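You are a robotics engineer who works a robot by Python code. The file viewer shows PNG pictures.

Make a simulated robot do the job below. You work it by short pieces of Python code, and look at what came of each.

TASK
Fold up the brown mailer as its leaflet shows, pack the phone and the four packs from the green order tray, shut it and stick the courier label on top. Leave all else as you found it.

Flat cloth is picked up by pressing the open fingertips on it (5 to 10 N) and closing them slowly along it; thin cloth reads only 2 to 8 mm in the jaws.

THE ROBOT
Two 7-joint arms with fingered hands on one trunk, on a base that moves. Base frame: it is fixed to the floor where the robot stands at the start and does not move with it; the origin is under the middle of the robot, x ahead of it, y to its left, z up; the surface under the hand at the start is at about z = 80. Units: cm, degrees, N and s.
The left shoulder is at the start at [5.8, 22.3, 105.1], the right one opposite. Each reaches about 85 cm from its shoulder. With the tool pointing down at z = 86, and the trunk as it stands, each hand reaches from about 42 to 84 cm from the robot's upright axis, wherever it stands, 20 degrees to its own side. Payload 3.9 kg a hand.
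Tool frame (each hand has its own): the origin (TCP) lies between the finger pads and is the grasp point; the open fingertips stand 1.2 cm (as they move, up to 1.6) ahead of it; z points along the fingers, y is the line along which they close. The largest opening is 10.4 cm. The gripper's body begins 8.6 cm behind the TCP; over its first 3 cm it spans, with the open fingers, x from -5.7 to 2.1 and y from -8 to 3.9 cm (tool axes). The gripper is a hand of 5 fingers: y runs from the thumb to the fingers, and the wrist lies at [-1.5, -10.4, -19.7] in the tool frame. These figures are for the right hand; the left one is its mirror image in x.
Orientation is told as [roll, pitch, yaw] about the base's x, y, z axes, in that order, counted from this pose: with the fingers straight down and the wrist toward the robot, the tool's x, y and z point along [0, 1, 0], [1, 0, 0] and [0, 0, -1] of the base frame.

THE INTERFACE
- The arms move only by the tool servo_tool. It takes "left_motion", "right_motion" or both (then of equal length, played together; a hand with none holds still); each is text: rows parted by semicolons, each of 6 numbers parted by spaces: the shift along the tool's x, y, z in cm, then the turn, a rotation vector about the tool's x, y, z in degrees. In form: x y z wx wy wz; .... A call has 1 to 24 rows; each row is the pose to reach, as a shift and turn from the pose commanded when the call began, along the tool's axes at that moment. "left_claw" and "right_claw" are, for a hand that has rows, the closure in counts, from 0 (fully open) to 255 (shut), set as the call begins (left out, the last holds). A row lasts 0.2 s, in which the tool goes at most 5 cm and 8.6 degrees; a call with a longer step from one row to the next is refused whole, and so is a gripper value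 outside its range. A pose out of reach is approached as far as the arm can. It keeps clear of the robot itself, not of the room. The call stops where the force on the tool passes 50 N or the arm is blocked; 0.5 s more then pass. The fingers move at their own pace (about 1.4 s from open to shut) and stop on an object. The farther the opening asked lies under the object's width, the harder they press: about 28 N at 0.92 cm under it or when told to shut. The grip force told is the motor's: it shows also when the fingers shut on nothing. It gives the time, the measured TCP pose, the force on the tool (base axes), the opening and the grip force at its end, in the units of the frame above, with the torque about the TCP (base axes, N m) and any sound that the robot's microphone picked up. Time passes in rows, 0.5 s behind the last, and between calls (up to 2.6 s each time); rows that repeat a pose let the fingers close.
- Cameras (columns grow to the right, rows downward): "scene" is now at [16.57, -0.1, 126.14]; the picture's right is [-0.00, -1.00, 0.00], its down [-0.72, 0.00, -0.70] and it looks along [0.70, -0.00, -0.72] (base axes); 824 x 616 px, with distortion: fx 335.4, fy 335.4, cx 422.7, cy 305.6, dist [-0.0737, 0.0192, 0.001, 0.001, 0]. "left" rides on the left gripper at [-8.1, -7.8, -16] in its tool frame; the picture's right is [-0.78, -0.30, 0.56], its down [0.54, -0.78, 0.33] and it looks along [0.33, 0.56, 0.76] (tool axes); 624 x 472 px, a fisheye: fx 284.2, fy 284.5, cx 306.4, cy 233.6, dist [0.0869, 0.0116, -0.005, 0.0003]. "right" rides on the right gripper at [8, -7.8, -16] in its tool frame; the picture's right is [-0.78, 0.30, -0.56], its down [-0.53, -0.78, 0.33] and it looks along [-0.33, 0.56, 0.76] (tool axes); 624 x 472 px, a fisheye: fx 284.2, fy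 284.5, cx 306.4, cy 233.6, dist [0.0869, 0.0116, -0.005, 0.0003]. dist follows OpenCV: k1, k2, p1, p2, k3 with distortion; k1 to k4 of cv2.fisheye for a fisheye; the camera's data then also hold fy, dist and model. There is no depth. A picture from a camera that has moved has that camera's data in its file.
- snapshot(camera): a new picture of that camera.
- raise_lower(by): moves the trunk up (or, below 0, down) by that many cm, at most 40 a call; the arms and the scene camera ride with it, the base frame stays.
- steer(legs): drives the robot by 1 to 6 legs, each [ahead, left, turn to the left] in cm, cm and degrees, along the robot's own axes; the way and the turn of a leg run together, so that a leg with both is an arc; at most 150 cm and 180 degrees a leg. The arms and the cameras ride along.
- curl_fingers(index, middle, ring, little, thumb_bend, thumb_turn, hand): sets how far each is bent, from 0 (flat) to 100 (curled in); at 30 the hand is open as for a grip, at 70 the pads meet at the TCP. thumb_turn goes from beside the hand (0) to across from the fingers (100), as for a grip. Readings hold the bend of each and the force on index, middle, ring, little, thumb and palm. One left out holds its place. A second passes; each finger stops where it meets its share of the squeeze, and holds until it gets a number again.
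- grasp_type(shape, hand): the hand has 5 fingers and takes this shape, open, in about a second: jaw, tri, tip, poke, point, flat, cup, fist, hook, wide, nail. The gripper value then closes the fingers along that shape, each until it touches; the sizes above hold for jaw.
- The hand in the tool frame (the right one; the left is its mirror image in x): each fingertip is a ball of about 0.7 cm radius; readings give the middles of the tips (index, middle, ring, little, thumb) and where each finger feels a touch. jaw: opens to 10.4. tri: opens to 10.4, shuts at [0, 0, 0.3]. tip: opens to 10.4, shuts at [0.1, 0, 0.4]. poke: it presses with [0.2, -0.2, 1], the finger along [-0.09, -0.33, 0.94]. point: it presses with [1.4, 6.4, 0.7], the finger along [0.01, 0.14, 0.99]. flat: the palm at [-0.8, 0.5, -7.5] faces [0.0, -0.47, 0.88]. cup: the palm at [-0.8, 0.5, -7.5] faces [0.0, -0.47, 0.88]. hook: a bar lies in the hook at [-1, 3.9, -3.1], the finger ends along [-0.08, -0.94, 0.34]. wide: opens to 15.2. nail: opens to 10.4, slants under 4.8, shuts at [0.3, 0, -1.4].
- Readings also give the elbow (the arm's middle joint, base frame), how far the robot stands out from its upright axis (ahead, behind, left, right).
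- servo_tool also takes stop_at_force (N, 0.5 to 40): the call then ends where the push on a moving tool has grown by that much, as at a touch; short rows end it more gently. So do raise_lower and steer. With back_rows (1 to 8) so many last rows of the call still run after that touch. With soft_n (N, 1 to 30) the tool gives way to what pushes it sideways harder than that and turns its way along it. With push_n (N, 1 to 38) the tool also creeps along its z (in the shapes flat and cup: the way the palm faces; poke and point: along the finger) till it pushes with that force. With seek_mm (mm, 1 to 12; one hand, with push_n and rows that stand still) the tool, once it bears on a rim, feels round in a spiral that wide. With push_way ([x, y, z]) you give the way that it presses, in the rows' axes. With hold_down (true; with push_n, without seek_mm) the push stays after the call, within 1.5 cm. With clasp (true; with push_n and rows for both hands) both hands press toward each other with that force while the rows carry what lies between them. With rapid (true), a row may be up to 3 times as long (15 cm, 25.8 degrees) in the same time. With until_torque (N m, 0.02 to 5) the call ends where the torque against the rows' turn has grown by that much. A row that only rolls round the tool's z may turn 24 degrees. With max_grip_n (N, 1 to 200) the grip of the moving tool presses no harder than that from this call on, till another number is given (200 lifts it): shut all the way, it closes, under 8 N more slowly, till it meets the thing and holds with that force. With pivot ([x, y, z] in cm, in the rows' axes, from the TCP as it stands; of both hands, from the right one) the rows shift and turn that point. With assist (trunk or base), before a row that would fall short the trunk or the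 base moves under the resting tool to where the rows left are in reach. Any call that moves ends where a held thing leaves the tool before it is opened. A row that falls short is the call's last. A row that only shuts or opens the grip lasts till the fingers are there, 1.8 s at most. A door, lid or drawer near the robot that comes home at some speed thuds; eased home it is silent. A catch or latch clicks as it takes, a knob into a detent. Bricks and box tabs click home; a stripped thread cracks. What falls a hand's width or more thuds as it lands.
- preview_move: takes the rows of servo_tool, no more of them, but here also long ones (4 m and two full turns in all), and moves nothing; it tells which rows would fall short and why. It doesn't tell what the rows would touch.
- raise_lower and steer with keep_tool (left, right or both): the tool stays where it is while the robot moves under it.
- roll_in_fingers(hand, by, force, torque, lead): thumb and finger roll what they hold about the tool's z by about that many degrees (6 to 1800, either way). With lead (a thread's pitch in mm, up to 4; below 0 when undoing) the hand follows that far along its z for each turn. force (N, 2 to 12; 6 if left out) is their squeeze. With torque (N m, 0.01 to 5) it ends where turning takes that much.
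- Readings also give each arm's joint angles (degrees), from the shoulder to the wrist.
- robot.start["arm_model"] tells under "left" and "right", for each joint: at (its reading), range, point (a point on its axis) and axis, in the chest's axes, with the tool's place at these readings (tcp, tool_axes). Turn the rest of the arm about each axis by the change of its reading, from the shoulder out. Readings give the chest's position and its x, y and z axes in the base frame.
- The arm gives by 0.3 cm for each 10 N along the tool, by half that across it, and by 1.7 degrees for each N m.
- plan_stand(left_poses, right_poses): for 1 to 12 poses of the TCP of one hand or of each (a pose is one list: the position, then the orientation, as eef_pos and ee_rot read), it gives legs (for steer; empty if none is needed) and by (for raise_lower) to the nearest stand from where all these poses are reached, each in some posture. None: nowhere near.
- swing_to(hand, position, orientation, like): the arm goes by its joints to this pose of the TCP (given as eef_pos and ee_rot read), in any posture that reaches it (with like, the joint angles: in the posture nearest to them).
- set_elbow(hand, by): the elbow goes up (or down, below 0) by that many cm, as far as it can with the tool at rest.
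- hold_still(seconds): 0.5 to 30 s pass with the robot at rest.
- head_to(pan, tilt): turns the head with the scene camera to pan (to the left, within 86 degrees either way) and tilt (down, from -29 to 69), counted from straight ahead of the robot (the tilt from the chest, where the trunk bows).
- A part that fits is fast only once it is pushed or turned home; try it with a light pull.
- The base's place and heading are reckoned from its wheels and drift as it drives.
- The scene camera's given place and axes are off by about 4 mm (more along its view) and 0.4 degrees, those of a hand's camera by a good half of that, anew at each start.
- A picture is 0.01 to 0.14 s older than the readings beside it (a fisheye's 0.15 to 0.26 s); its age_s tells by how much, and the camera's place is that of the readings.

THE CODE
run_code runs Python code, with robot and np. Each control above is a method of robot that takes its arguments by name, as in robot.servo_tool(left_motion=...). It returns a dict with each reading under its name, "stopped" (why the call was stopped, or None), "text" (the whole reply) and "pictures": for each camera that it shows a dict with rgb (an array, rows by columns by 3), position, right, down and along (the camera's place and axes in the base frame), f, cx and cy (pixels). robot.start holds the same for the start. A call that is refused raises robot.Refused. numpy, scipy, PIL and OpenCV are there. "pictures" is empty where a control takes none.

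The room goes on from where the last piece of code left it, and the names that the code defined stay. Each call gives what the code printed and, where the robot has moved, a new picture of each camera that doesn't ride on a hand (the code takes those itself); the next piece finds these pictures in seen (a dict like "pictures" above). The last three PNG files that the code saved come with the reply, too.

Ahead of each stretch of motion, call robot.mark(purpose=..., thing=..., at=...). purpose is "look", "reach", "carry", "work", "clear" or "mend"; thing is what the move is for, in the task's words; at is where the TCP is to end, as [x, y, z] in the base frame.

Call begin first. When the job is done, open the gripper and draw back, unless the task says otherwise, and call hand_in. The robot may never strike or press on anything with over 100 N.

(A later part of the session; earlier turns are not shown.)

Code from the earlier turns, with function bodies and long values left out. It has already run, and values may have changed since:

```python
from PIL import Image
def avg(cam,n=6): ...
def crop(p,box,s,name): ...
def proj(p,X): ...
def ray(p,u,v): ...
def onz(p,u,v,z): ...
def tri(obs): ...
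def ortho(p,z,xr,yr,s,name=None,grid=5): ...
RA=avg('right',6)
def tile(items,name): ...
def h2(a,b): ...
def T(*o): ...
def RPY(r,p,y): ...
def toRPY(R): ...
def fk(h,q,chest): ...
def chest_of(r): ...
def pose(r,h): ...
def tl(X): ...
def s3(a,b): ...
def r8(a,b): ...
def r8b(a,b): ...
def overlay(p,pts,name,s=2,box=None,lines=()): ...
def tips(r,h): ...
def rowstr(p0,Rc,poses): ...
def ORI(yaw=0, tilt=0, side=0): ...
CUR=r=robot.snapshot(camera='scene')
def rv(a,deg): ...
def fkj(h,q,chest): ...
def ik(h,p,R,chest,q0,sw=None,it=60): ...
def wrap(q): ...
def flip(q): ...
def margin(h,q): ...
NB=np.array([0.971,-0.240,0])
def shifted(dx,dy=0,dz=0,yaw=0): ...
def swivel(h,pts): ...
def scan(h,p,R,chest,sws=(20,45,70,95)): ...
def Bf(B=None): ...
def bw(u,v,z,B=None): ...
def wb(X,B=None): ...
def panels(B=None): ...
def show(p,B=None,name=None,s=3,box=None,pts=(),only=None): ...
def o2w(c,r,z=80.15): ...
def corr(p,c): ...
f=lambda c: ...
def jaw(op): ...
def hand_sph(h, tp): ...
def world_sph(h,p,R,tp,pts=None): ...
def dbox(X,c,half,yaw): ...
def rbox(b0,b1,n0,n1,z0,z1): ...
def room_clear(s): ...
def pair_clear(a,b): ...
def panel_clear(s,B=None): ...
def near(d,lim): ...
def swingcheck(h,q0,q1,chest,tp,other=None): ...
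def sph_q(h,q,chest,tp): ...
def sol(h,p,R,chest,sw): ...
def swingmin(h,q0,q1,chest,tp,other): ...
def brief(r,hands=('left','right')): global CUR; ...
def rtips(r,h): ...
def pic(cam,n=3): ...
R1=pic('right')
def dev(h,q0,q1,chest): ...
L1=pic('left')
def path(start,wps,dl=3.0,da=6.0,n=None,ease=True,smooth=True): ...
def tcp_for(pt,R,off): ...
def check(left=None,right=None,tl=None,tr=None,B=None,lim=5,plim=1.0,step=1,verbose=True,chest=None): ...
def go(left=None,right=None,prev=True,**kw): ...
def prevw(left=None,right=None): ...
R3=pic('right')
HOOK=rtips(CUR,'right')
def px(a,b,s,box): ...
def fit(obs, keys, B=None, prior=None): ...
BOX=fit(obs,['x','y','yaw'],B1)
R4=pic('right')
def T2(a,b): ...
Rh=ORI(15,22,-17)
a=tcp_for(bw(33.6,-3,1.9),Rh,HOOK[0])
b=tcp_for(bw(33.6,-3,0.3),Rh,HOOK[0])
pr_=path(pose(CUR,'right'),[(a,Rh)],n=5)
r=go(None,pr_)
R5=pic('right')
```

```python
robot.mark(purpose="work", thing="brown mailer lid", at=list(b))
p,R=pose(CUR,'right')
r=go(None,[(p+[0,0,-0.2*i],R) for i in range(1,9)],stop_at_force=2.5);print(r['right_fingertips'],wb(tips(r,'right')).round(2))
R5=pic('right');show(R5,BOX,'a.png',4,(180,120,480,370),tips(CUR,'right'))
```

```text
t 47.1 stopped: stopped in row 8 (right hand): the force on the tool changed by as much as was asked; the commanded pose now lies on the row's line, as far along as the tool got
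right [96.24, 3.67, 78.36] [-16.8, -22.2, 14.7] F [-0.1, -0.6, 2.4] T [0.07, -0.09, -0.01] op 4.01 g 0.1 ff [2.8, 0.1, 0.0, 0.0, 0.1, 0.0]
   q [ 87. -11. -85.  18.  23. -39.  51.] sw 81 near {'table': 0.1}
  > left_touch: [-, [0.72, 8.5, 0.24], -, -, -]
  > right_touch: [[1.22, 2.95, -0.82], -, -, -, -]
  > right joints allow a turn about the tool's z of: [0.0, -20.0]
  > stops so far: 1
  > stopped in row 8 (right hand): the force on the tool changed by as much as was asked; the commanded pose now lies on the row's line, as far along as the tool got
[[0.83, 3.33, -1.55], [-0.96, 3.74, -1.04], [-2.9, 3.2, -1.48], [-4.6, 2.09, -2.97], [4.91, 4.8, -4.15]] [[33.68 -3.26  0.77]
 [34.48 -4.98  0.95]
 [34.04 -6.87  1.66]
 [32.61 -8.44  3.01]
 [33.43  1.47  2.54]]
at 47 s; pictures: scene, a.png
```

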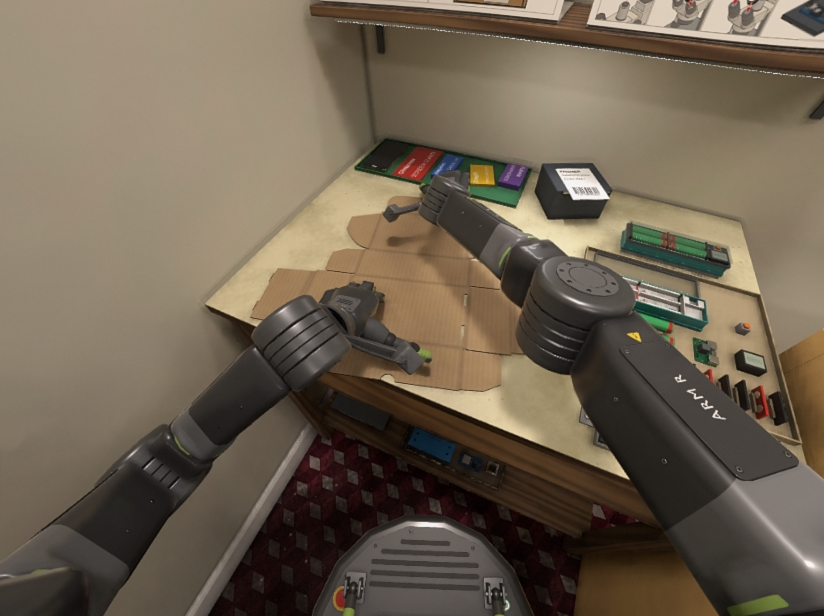

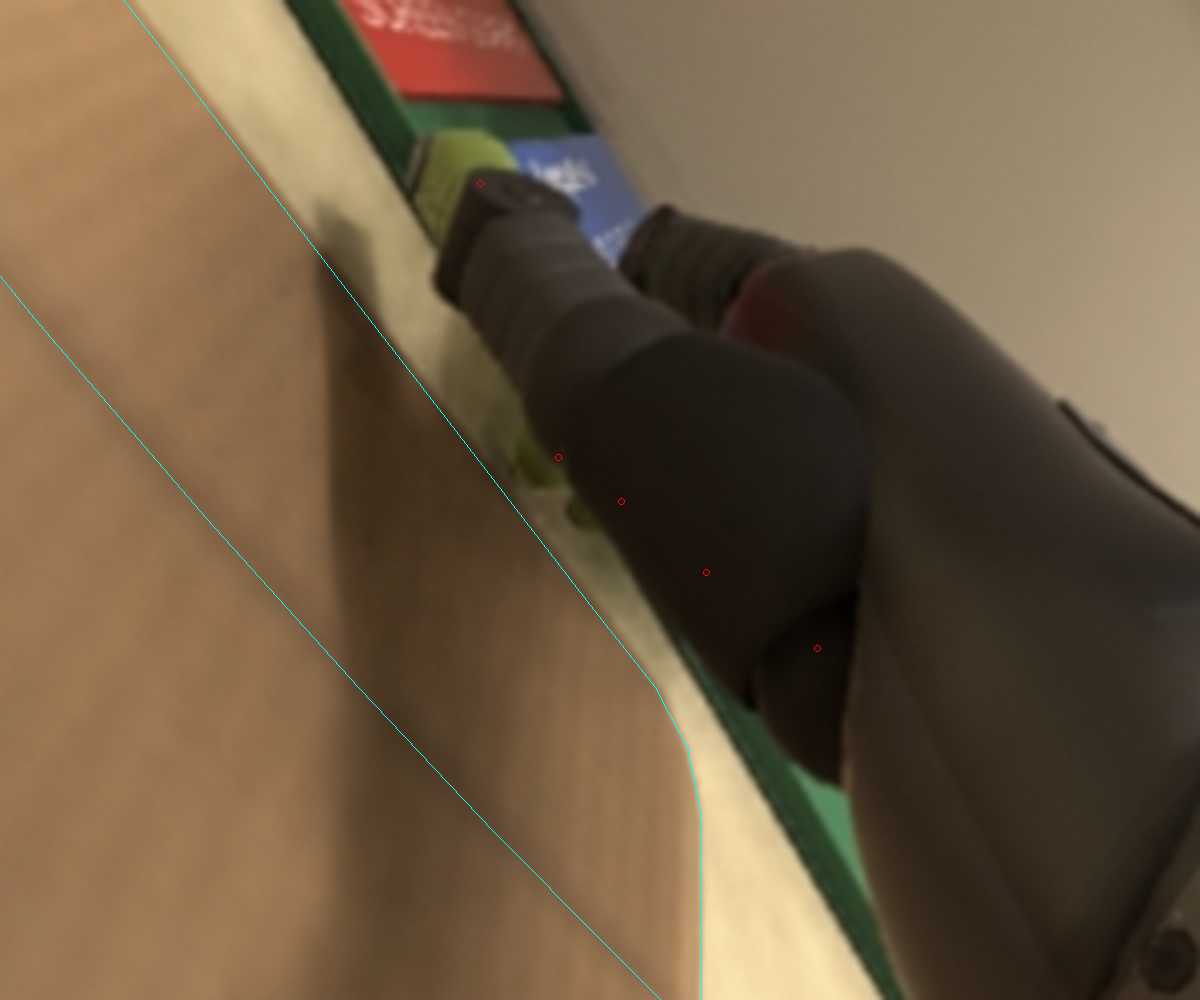

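```python
p,R=pose(CUR,'right');U=Bf()[1][:,0]
r=go(None,[(p-U*0.2*i,R) for i in range(1,8)],stop_at_force=5);print(r['right_fingertips'],wb(tips(r,'right')).round(2),r['left_contact_force'])
R5=pic('right');show(R5,BOX,'a.png',4,(180,120,480,370),tips(CUR,'right'))
```

```text
t 49.6 stopped: stopped in row 7 (right hand): the force on the tool changed by as much as was asked; the commanded pose now lies on the row's line, as far along as the tool got
right [94.9, 3.45, 78.45] [-16.9, -22.3, 14.4] F [5.7, 0.1, 3.9] T [0.11, 0.04, -0.09] op 4.01 g 0.1 ff [8.7, 0.1, 0.0, 0.1, 0.0, 0.0]
   q [ 86.  -5. -86.  31.  20. -46.  56.] sw 81 near {'table': 0.3}
  > left_touch: [[-0.88, 7.47, 0.09], [0.78, 8.6, 0.31], -, -, -]
  > right_touch: [[1.12, 3.04, -0.99], -, -, -, -]
  > right joints allow a turn about the tool's z of: [10.0, -30.0]
  > stops so far: 1
  > stopped in row 7 (right hand): the force on the tool changed by as much as was asked; the commanded pose now lies on the row's line, as far along as the tool got
[[0.86, 3.54, -1.6], [-1.11, 3.67, -0.99], [-2.9, 3.2, -1.48], [-4.6, 2.09, -2.97], [4.91, 4.8, -4.15]] [[32.51 -3.38  0.98]
 [33.1  -5.36  1.02]
 [32.67 -7.07  1.75]
 [31.24 -8.64  3.11]
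 [32.12  1.27  2.62]] [-2.0, 1.8, 11.5]
at 50 s; pictures: scene, a.png
```

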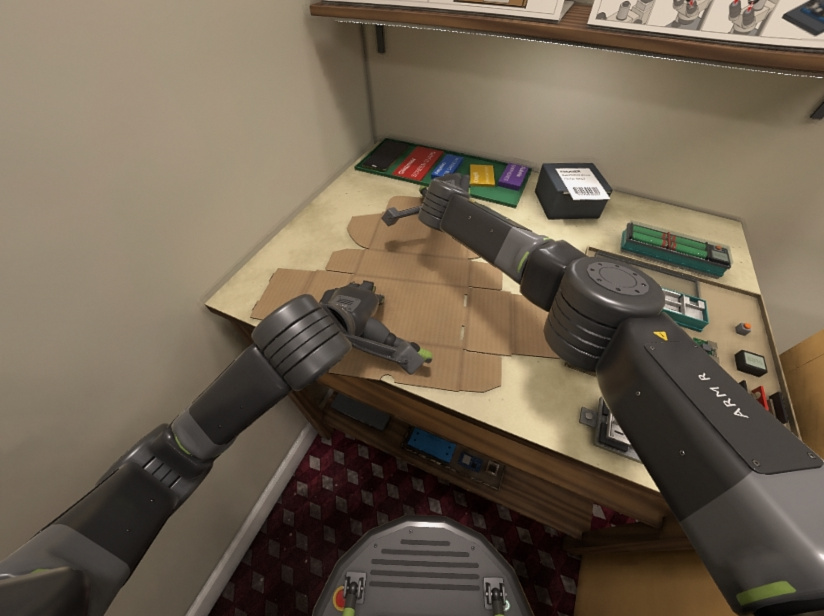

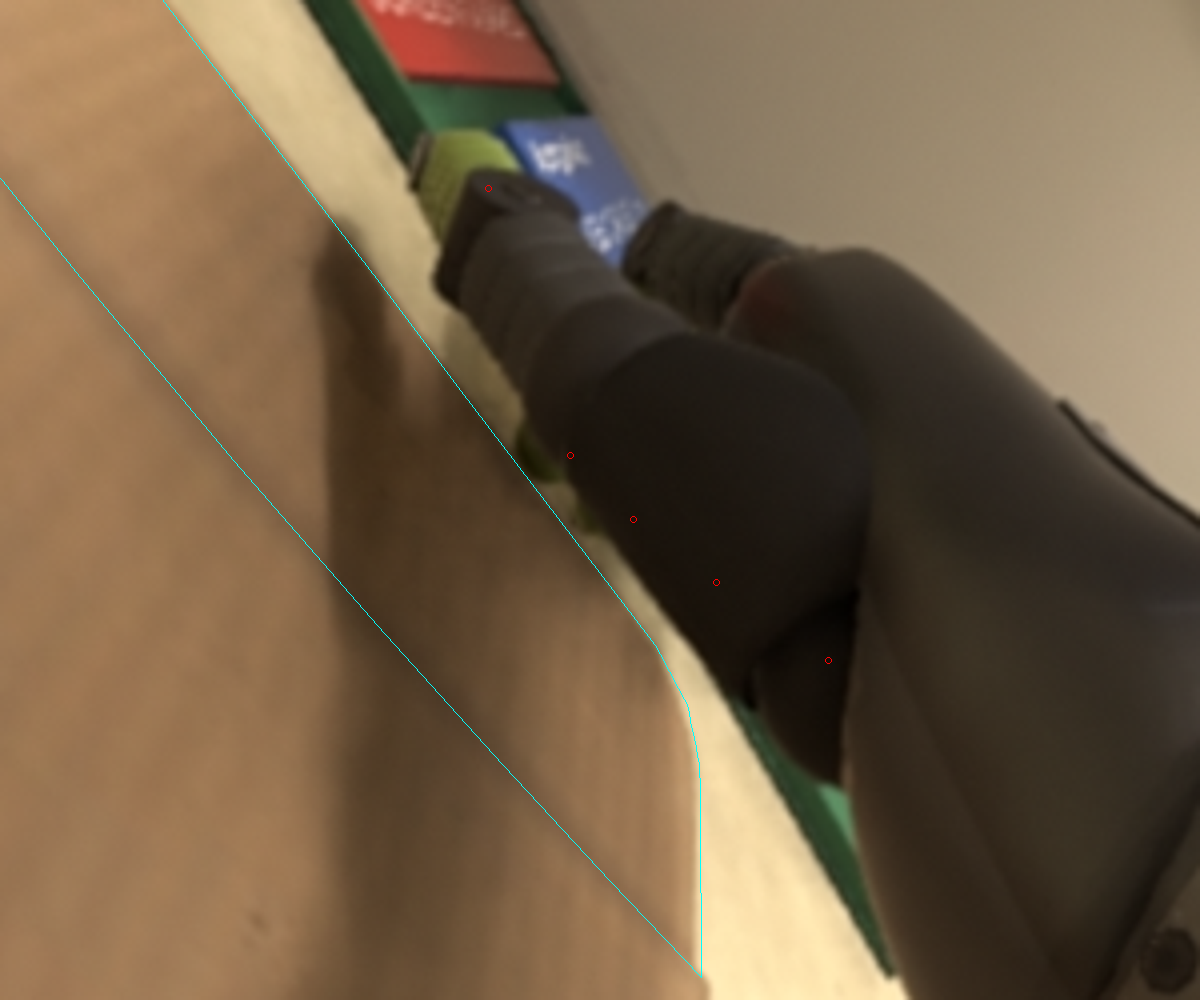

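```python
p,R=pose(CUR,'right')
r=go(None,[(p-U*0.03*i+[0,0,0.3*i],R) for i in range(1,6)]);print(r['right_fingertips'],wb(tips(r,'right')).round(2),r['left_contact_force'])
R5=pic('right');show(R5,BOX,'a.png',4,(180,120,480,370),tips(CUR,'right'))
```

```text
t 52.0 stopped: None
right [94.74, 3.61, 79.8] [-16.9, -22.1, 14.9] F [0.3, -0.2, -0.5] T [0.0, 0.0, -0.05] op 4.01 g 0.0 ff [0.1, 0.0, 0.1, 0.1, 0.0, 0.0]
   q [ 87.  -4. -85.  34.  20. -48.  55.] sw 81 near {'table': 1.6}
  > left_touch: [[-0.8, 7.33, 0.04], [0.76, 8.42, 0.33], -, -, -]
  > right joints allow a turn about the tool's z of: [20.0, -30.0]
  > stops so far: 1
[[0.83, 3.31, -1.65], [-1.11, 3.67, -0.99], [-2.9, 3.2, -1.48], [-4.6, 2.09, -2.97], [4.91, 4.8, -4.15]] [[32.12 -3.27  2.28]
 [32.96 -5.17  2.36]
 [32.55 -6.89  3.1 ]
 [31.13 -8.46  4.46]
 [31.92  1.45  3.96]] [-3.2, 0.3, 12.9]
at 52 s; pictures: scene, a.png
```

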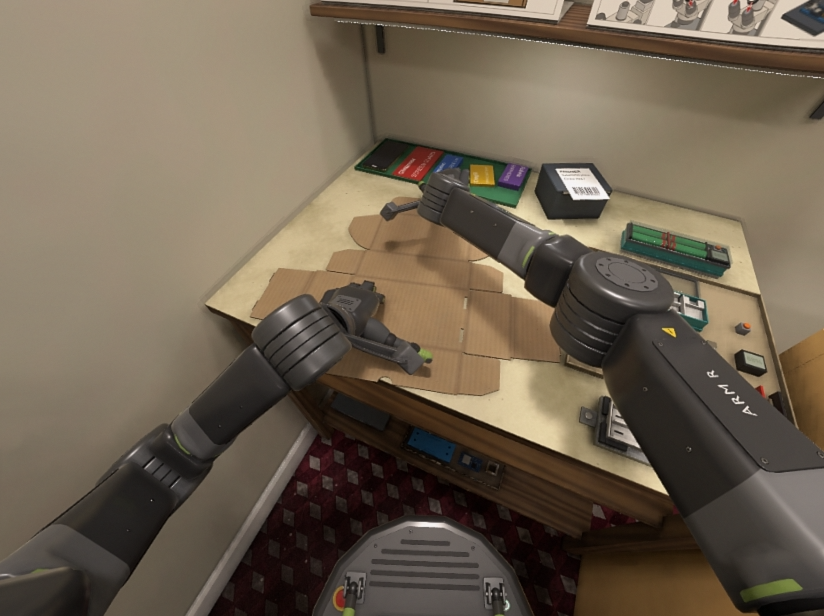

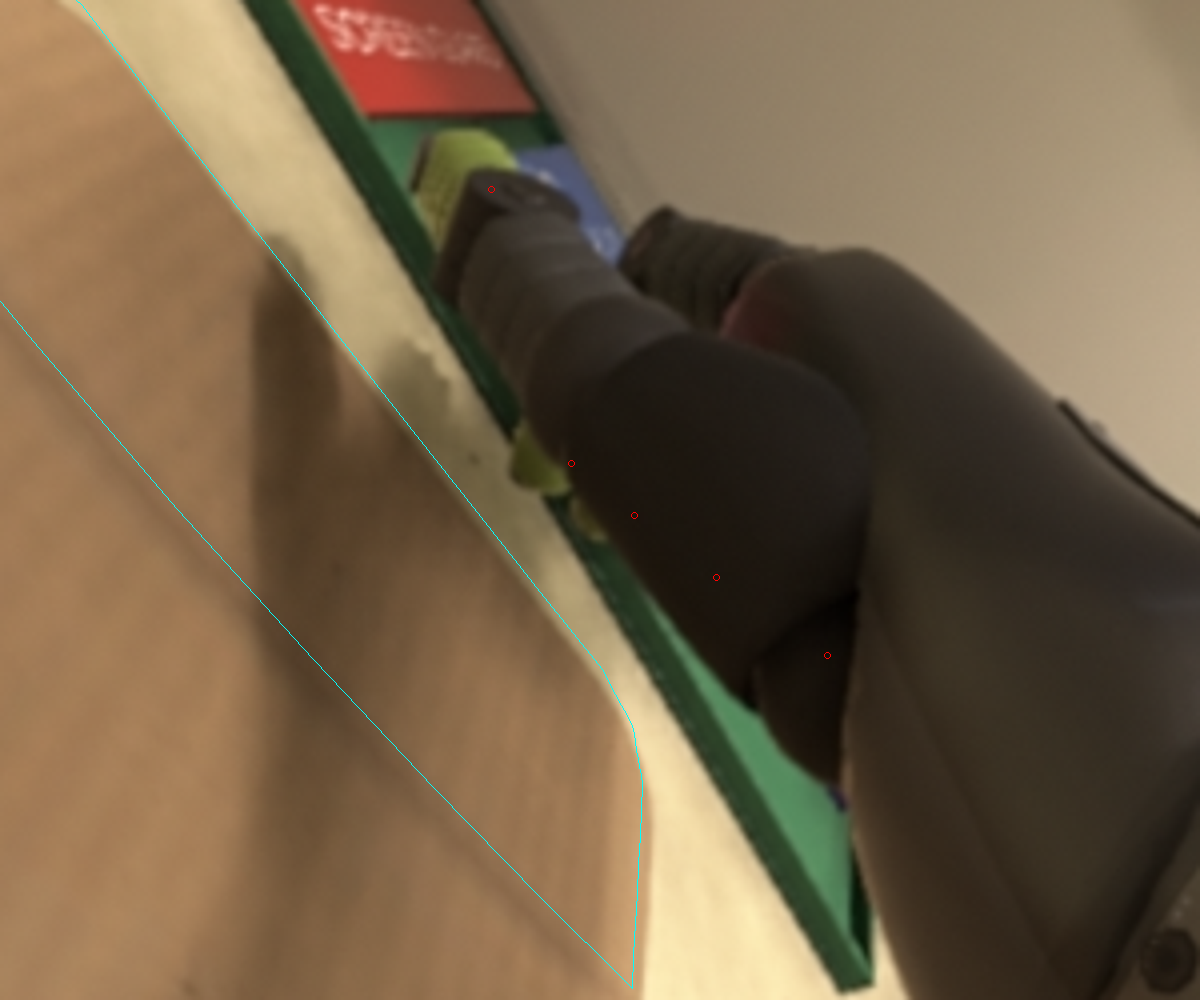

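```python
print(R3['position'],R1['position'],RA['position'],L1['position'])
a=ortho(R3,79.95,(76,101),(-18,4),36,None,0);b=ortho(R1,79.95,(76,101),(-18,4),36,None,0)
O=Image.new('RGB',(a.width*2,a.height));O.paste(a,(0,0));O.paste(b,(a.width,0));O.save('a.png')
crop(R1,(60,140,200,300),8,'b.png')
crop(pic('left'),(330,0,624,200),5,'c.png')
```

```text
[ 74.26 -16.39 109.02] [ 56.94 -20.94 109.15] [ 43.1  -15.81 115.75] [ 40.68   5.95 105.9 ]
at 52 s; pictures: a.png, b.png, c.png
```

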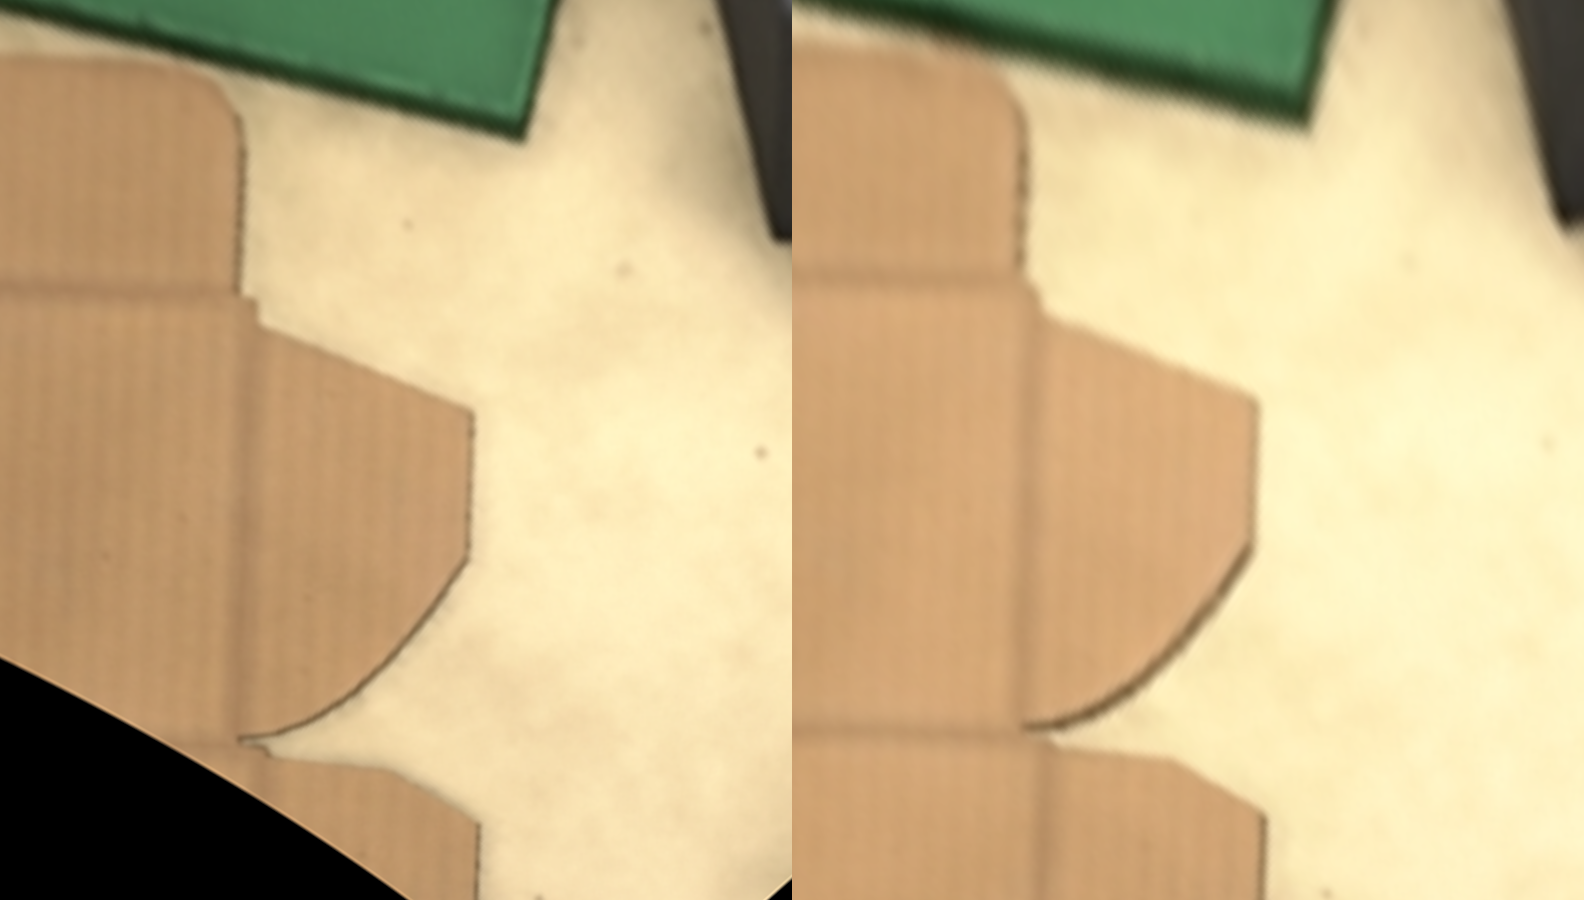

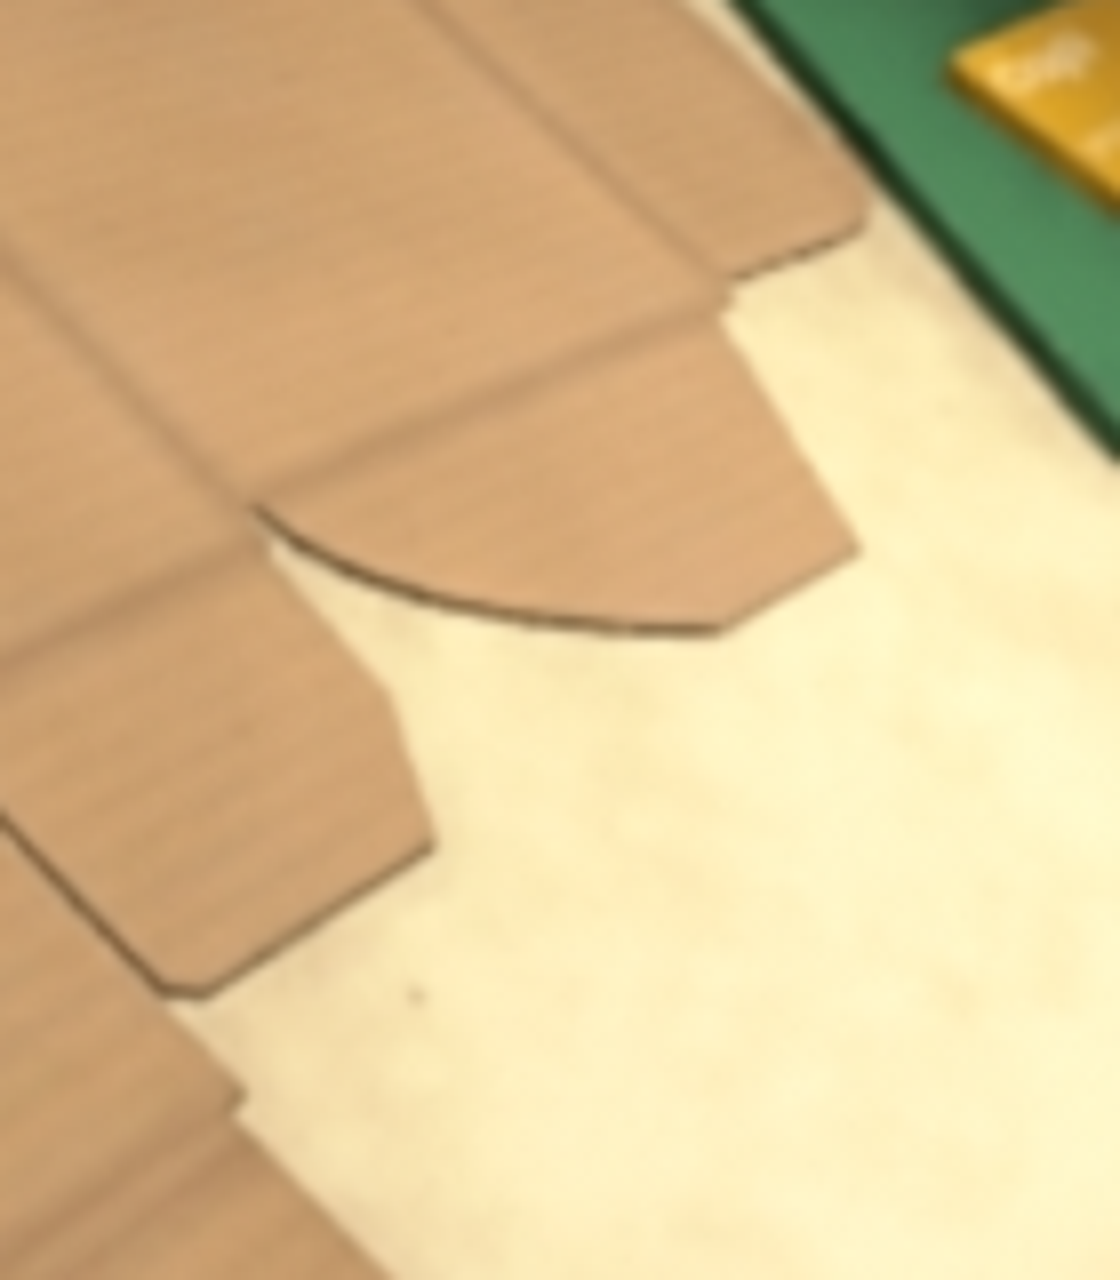

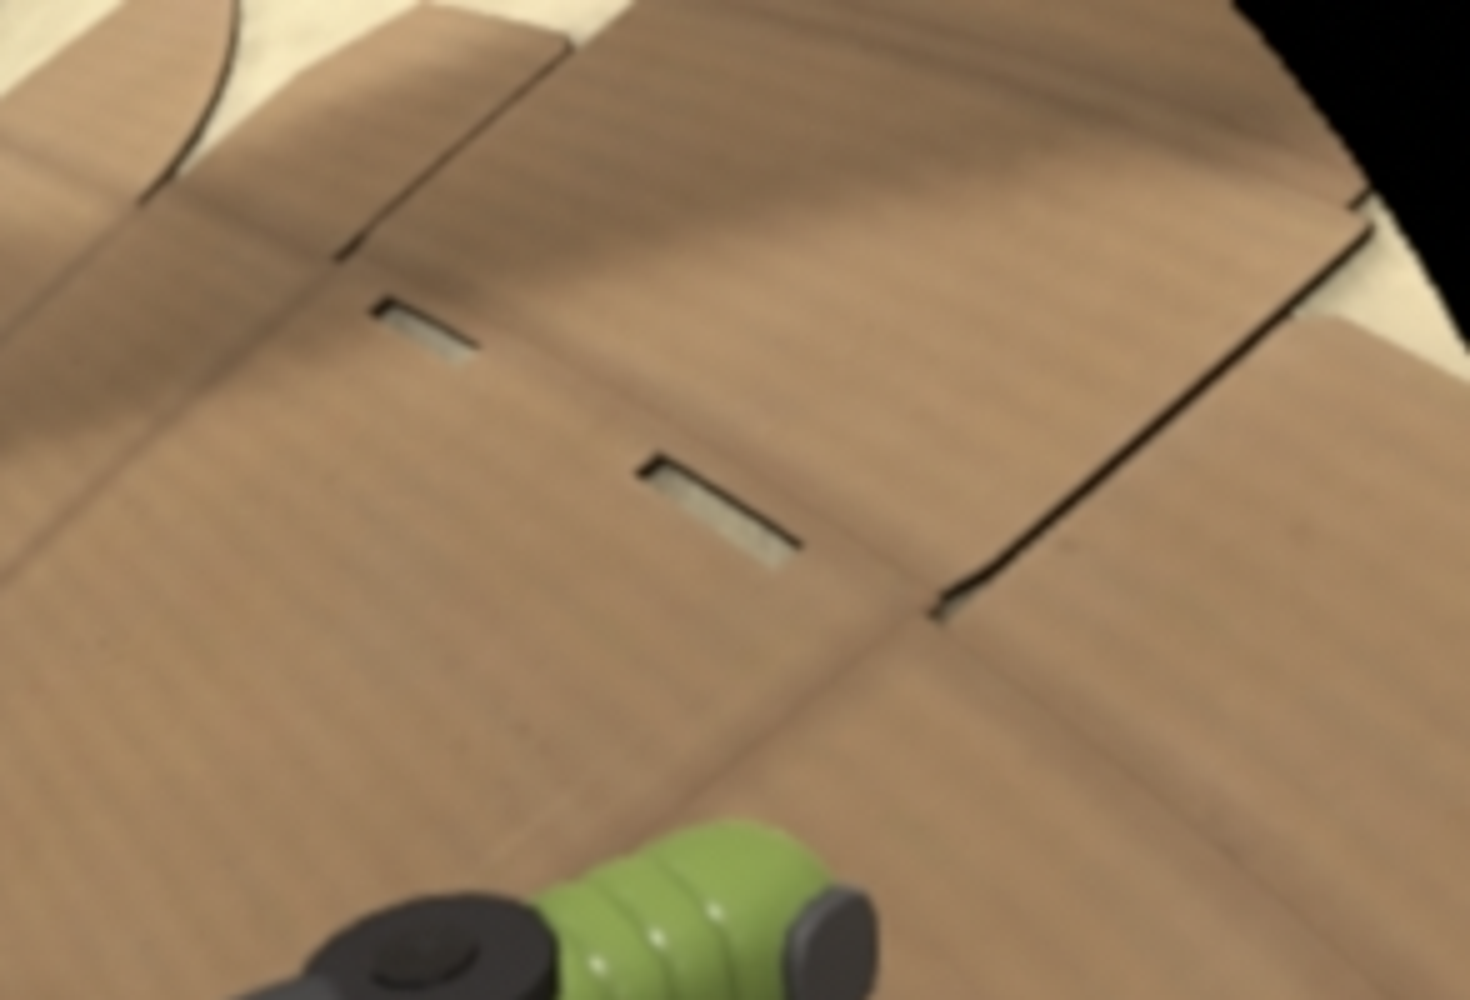

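```python
robot.mark(purpose="clear", thing="brown mailer", at=[58,13,89])
p,R=pose(CUR,'left');pr0,Rr=pose(CUR,'right')
r=go(path((p,R),[(p+[0,0,2],ORI(-4,8))],n=4),path((pr0,Rr),[(pr0+[-7,-4,3],ORI(17,16,-10))],n=4))
r=robot.raise_lower(by=9);brief(r);print(r['chest position'],r['chest axes'],r['trunk travel left (down, up)'])
S2=pic('scene');L2=pic('left');R2=pic('right')
show(S2,BOX,'a.png',4,(200,150,620,450));show(L2,BOX,'b.png',2)
```

```text
t 53.3 stopped: None
left [58.15, 13.21, 80.95] [-0.4, -5.9, -4.0] F [0.5, 0.3, 0.6] T [0.0, -0.01, -0.01] op 14.35 g 0.1 ff [0.1, 0.0, 0.0, 0.1, 0.1, 0.1]
   q [  40.   26.  -36.  134.   20. -102.   38.] sw 37 near {'table': 1.2}
right [87.66, -0.57, 82.68] [-10.1, -16.1, 17.1] F [0.1, -0.9, -0.2] T [-0.04, 0.0, -0.02] op 4.01 g 0.1 ff [0.0, 0.0, 0.0, 0.1, 0.0, 0.0]
   q [ 88.  18. -81.  73.  30. -63.  54.] sw 79 near {'table': 4.1}
  > left joints allow a turn about the tool's z of: [240.0, -20.0]
  > right joints allow a turn about the tool's z of: [80.0, -80.0]
  > stops so far: 1
t 55.0 stopped: None
left [58.27, 13.38, 89.68] [-0.5, -5.5, -4.0] F [0.2, -0.4, -0.5] T [0.03, 0.02, -0.03] op 14.35 g 0.0 ff [0.0, 0.0, 0.0, 0.0, 0.0, 0.0]
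   q [ 33.  21. -31. 127.  17. -99.  31.] sw 32 near {}
right [87.83, -0.31, 91.6] [-10.1, -15.9, 17.0] F [0.5, 0.2, -0.9] T [0.02, 0.0, 0.01] op 4.01 g 0.2 ff [0.0, 0.1, 0.1, 0.1, 0.1, 0.0]
   q [ 66.   6. -47.  60.  11. -63.  30.] sw 43 near {}
  > stops so far: 1
[14.07, -3.59, 115.01] [[0.9892, 0.1328, -0.0613], [-0.1331, 0.9911, -0.0006], [0.0607, 0.0087, 0.9981]] [-26.4, 12.7]
at 55 s; pictures: scene, a.png, b.png
```

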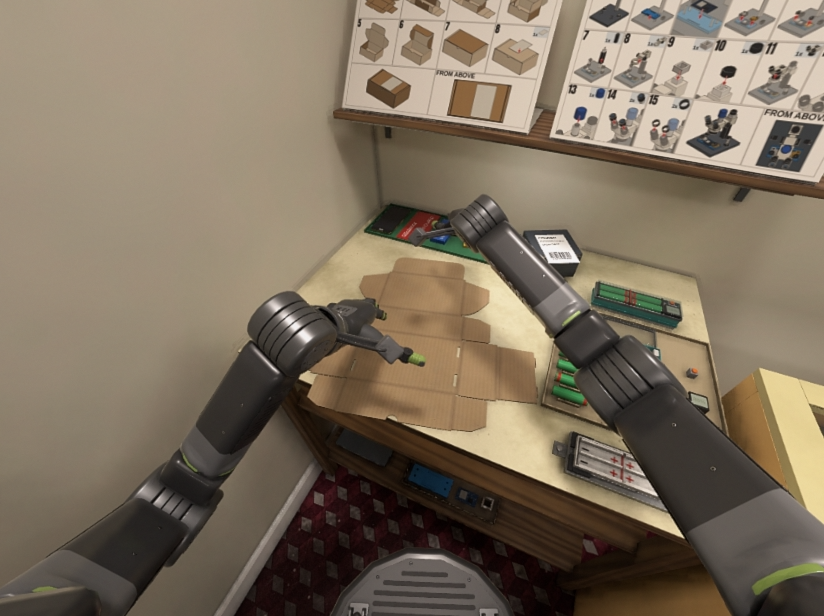

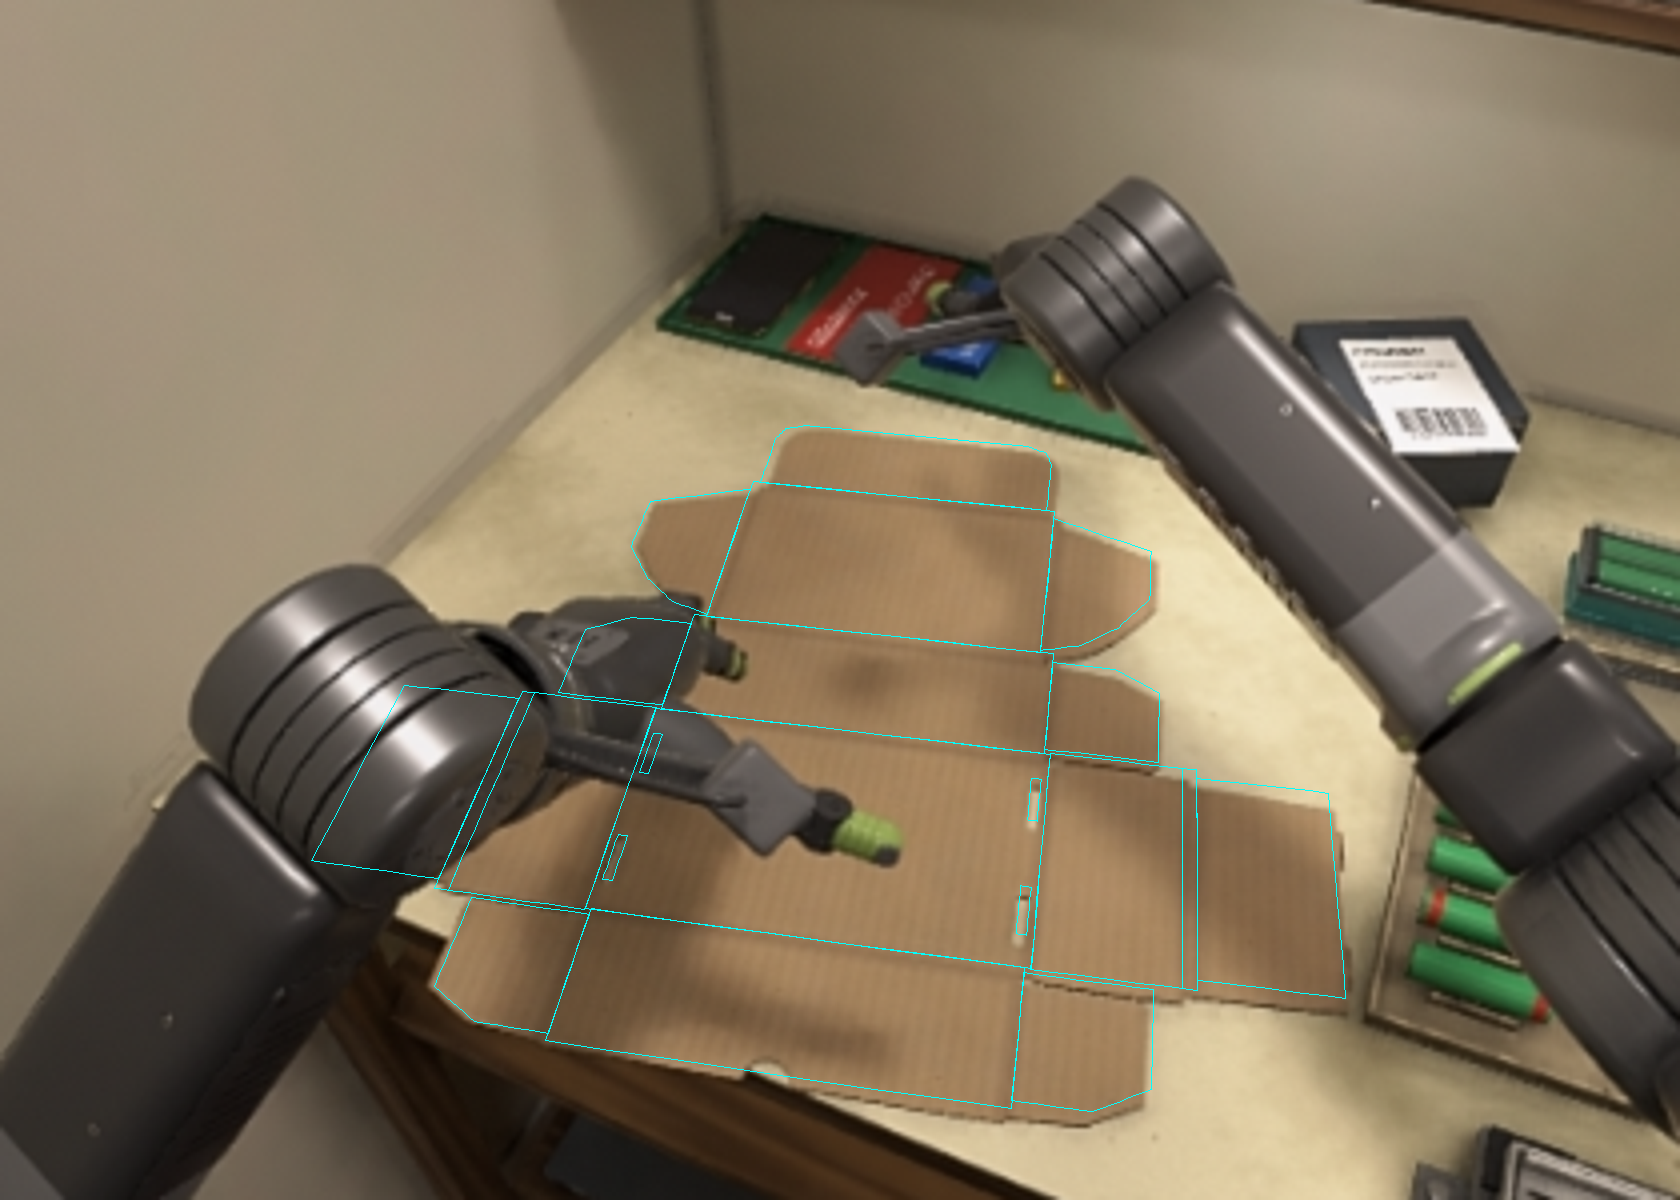

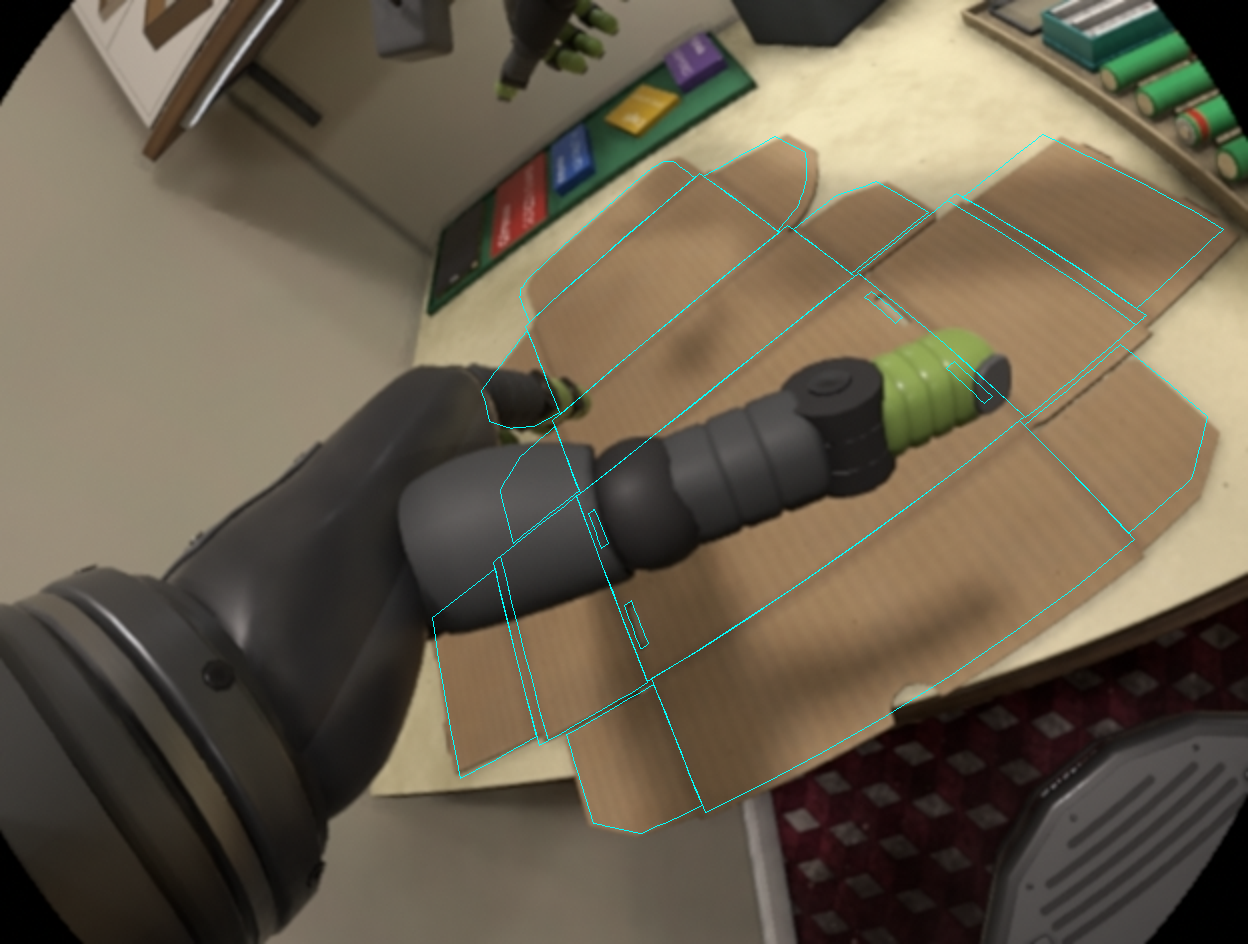

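```python
obs=[(L2,px(a,b,2,(0,0)),k,i) for a,b,k,i in [(786,135,'wingR',4),(1060,137,'iR',2),(1240,236,'iR',3),(1218,433,'efR',2),(1200,494,'efR',3),(1141,556,'front',3),(704,813,'front',2),(589,826,'efL',2),(637,835,'efL',3),(455,777,'iL',3)]]
BOX=fit(obs,['x','y','yaw'])
print('table edge',[ (wb(onz(L2,*px(a,b,2,(0,0)),79.95)).round(2),(onz(L2,*px(a,b,2,(0,0)),79.95)@NB).round(2)) for a,b in[(380,796),(560,780),(1000,670),(1200,580)]])
TH=jaw(5.1)[4]
Rr_=ORI(20,4,-3);print(((HOOK-HOOK[1])@Rr_.T).round(2))
pr_=path(pose(CUR,'right'),[(tcp_for(bw(9,-5,7),Rr_,HOOK[1]),Rr_),(tcp_for(bw(3.8,-4,2.0),Rr_,HOOK[1]),Rr_)],n=14)
RL=ORI(-18,42)
def LT(u,v,z,R): return (tcp_for(bw(u,v,z),R,TH),R)
pl=path(pose(CUR,'left'),[LT(-13,8.5,7,ORI(-12,24)),LT(-16.5,8.8,2.5,ORI(-18,38)),LT(-15.6,8.8,-1.6,RL)],n=14)
check(pl,pr_,tl=jaw(5.1),step=2,plim=1.5);prevw(pl,pr_)
```

```text
{'x': 64.36, 'y': 8.01, 'yaw': -0.24} res [[0.2, -0.4], [-1.2, 0.6], [-0.4, 2.0], [0.0, -0.6], [0.3, 0.2], [-0.1, -0.4], [-0.9, 1.8], [0.8, -1.2], [0.7, 0.0], [2.0, -1.1]]
table edge [(array([-4.69, 34.25, -0.05]), np.float64(47.93)), (array([-8.82, 17.8 , -0.05]), np.float64(47.8)), (array([-13.81,  -3.49,  -0.05]), np.float64(47.97)), (array([-15.48, -11.73,  -0.05]), np.float64(48.3))]
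[[-1.06  1.69  0.43]
 [ 0.    0.    0.  ]
 [ 0.14 -1.76  0.38]
 [-0.27 -3.85  1.77]
 [-1.31  6.13  2.99]]
0  l:[57.9 13.8 89.7] {}{} r:[86.4 -0.1 91.5] {}{} pair 11.6
2  l:[57.1 14.6 89.5] {}{} r:[83.3  0.4 91.1] {}{} pair 11.0
4  l:[55.7 15.5 89.1] J4:8 {}{} r:[79.2  1.  90.1] {}{} pair 10.3
6  l:[53.9 16.  88.4] J4:4 {}{} r:[74.6  1.8 88.3] {}{} pair 9.6
8  l:[51.2 16.1 86.6] J4:4 {}{} r:[70.4  2.5 86.1] {'jig': 3.9}{} pair 9.9
10  l:[50.3 16.1 84.4] J4:8 {}{} r:[67.2  3.1 83.9] {'table': 4.5, 'jig': 2.4}{} pair 9.2
12  l:[50.6 16.1 82. ] {'table': 3.1}{} r:[65.1  3.5 81.6] {'table': 2.2, 'jig': 1.3}{} pair 8.5
13  l:[51.  16.2 80.8] {'table': 2.0}{} r:[64.3  3.7 80.6] {'table': 1.2, 'jig': 0.9}{'base': (0.9, 7)} pair 8.3
every row is in reach
left fingertips at the last pose, as now bent (base frame): [[55.7, 13.8, 86.2], [56.9, 15.3, 86.5], [56.8, 17.2, 86.7], [55.5, 19.6, 87.3], [41.0, 8.3, 83.6]]
right fingertips at the last pose, as now bent (base frame): [[66.8, 5.6, 82.7], [67.8, 3.9, 82.1], [67.9, 2.1, 82.6], [67.4, 0.1, 84.1], [66.6, 10.0, 84.9]]
at 55 s; pictures: scene
```

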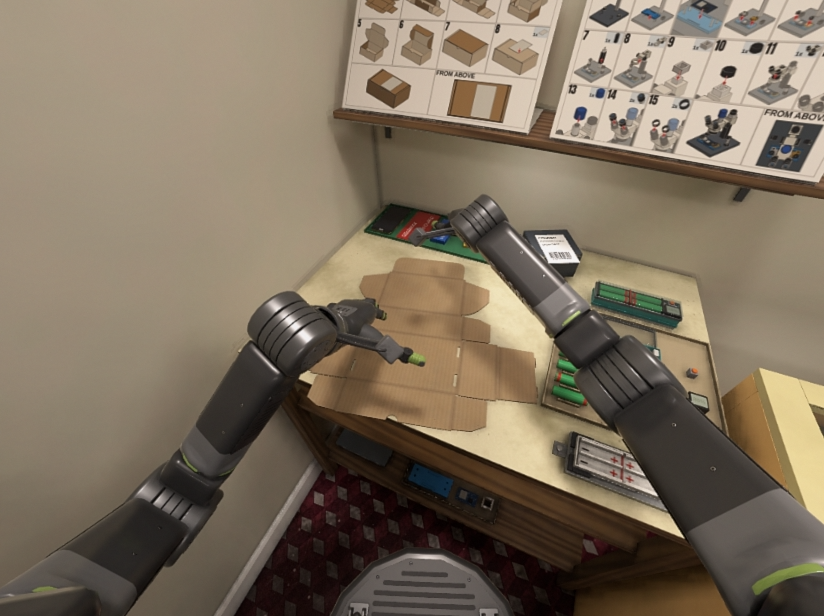

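```python
robot.mark(purpose="reach", thing="brown mailer front wall", at=list(pl[-1][0]))
r=robot.set_elbow(hand='right',by=9);brief(r,['right'])
pr_=path(pose(CUR,'right'),[(tcp_for(bw(9,-5,7),Rr_,HOOK[1]),Rr_),(tcp_for(bw(3.8,-4,2.0),Rr_,HOOK[1]),Rr_)],n=14)
check(pl,pr_,tl=jaw(5.1),step=4,plim=1.5)
r=go(pl,pr_,left_claw=130);print(r['left_fingertips'],r['left_bend'],wb(tips(r,'left')).round(1))
L2=pic('left');S2=pic('scene');show(L2,BOX,'a.png',2,None,tips(CUR,'left'));show(S2,BOX,'b.png',4,(200,200,620,500))
```

```text
t 56.6 stopped: None
right [87.82, -0.52, 91.64] [-10.0, -15.9, 17.0] F [1.4, 0.0, -0.4] T [0.0, -0.01, -0.04] op 4.01 g 0.1 ff [0.0, 0.1, 0.0, 0.1, 0.0, 0.1]
   q [ 84.  14. -86.  60.  35. -55.  52.] sw 84 near {}
  > stops so far: 1
0  l:[57.9 13.8 89.7] {}{} r:[86.4 -0.3 91.6] {}{} pair 11.7
4  l:[55.7 15.5 89.1] J4:8 {}{} r:[79.2  0.9 90.1] {}{} pair 10.4
8  l:[51.2 16.1 86.6] J4:4 {}{} r:[70.4  2.5 86.1] {}{} pair 9.9
12  l:[50.6 16.1 82. ] {'table': 3.1}{} r:[65.1  3.5 81.6] {'table': 2.2}{} pair 8.5
13  l:[51.  16.2 80.8] {'table': 2.0}{} r:[64.3  3.7 80.6] {'table': 1.2}{'base': (0.9, 7)} pair 8.3
t 60.5 stopped: None
left [50.89, 16.13, 80.82] [0.1, -41.9, -18.0] F [-0.3, 0.1, 0.2] T [0.01, 0.01, -0.01] op 5.05 g 0.1 ff [0.1, 0.0, 0.0, 0.0, 0.0, 0.0]
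   q [-19.  35. -17. 128.  -2. -16.  26.] sw 45 near {'table': 2.0}
right [64.19, 3.9, 80.55] [-3.1, -4.3, 20.1] F [-0.3, -0.3, -0.3] T [-0.01, -0.03, 0.0] op 4.01 g 0.0 ff [0.0, 0.0, 0.0, 0.0, 0.0, 0.1]
   q [ 71.  20. -91. 101.  27. -75.  76.] sw 80 near {'table': 1.2}
  > left joints allow a turn about the tool's z of: [50.0, -40.0]
  > right joints allow a turn about the tool's z of: [130.0, -200.0]
  > stops so far: 1
[[-0.62, 3.33, 0.36], [1.13, 3.18, 0.34], [2.84, 3.32, 0.06], [4.3, 3.52, -1.16], [0.08, -3.28, 0.3]] [51.0, 51.0, 50.0, 50.0, 51.0, 100.0] [[-11.1   6.6   2.8]
 [-10.7   8.3   2.7]
 [-10.2  10.    3. ]
 [-10.4  11.6   4. ]
 [-15.6   8.8  -1.6]]
at 61 s; pictures: scene, a.png, b.png
```

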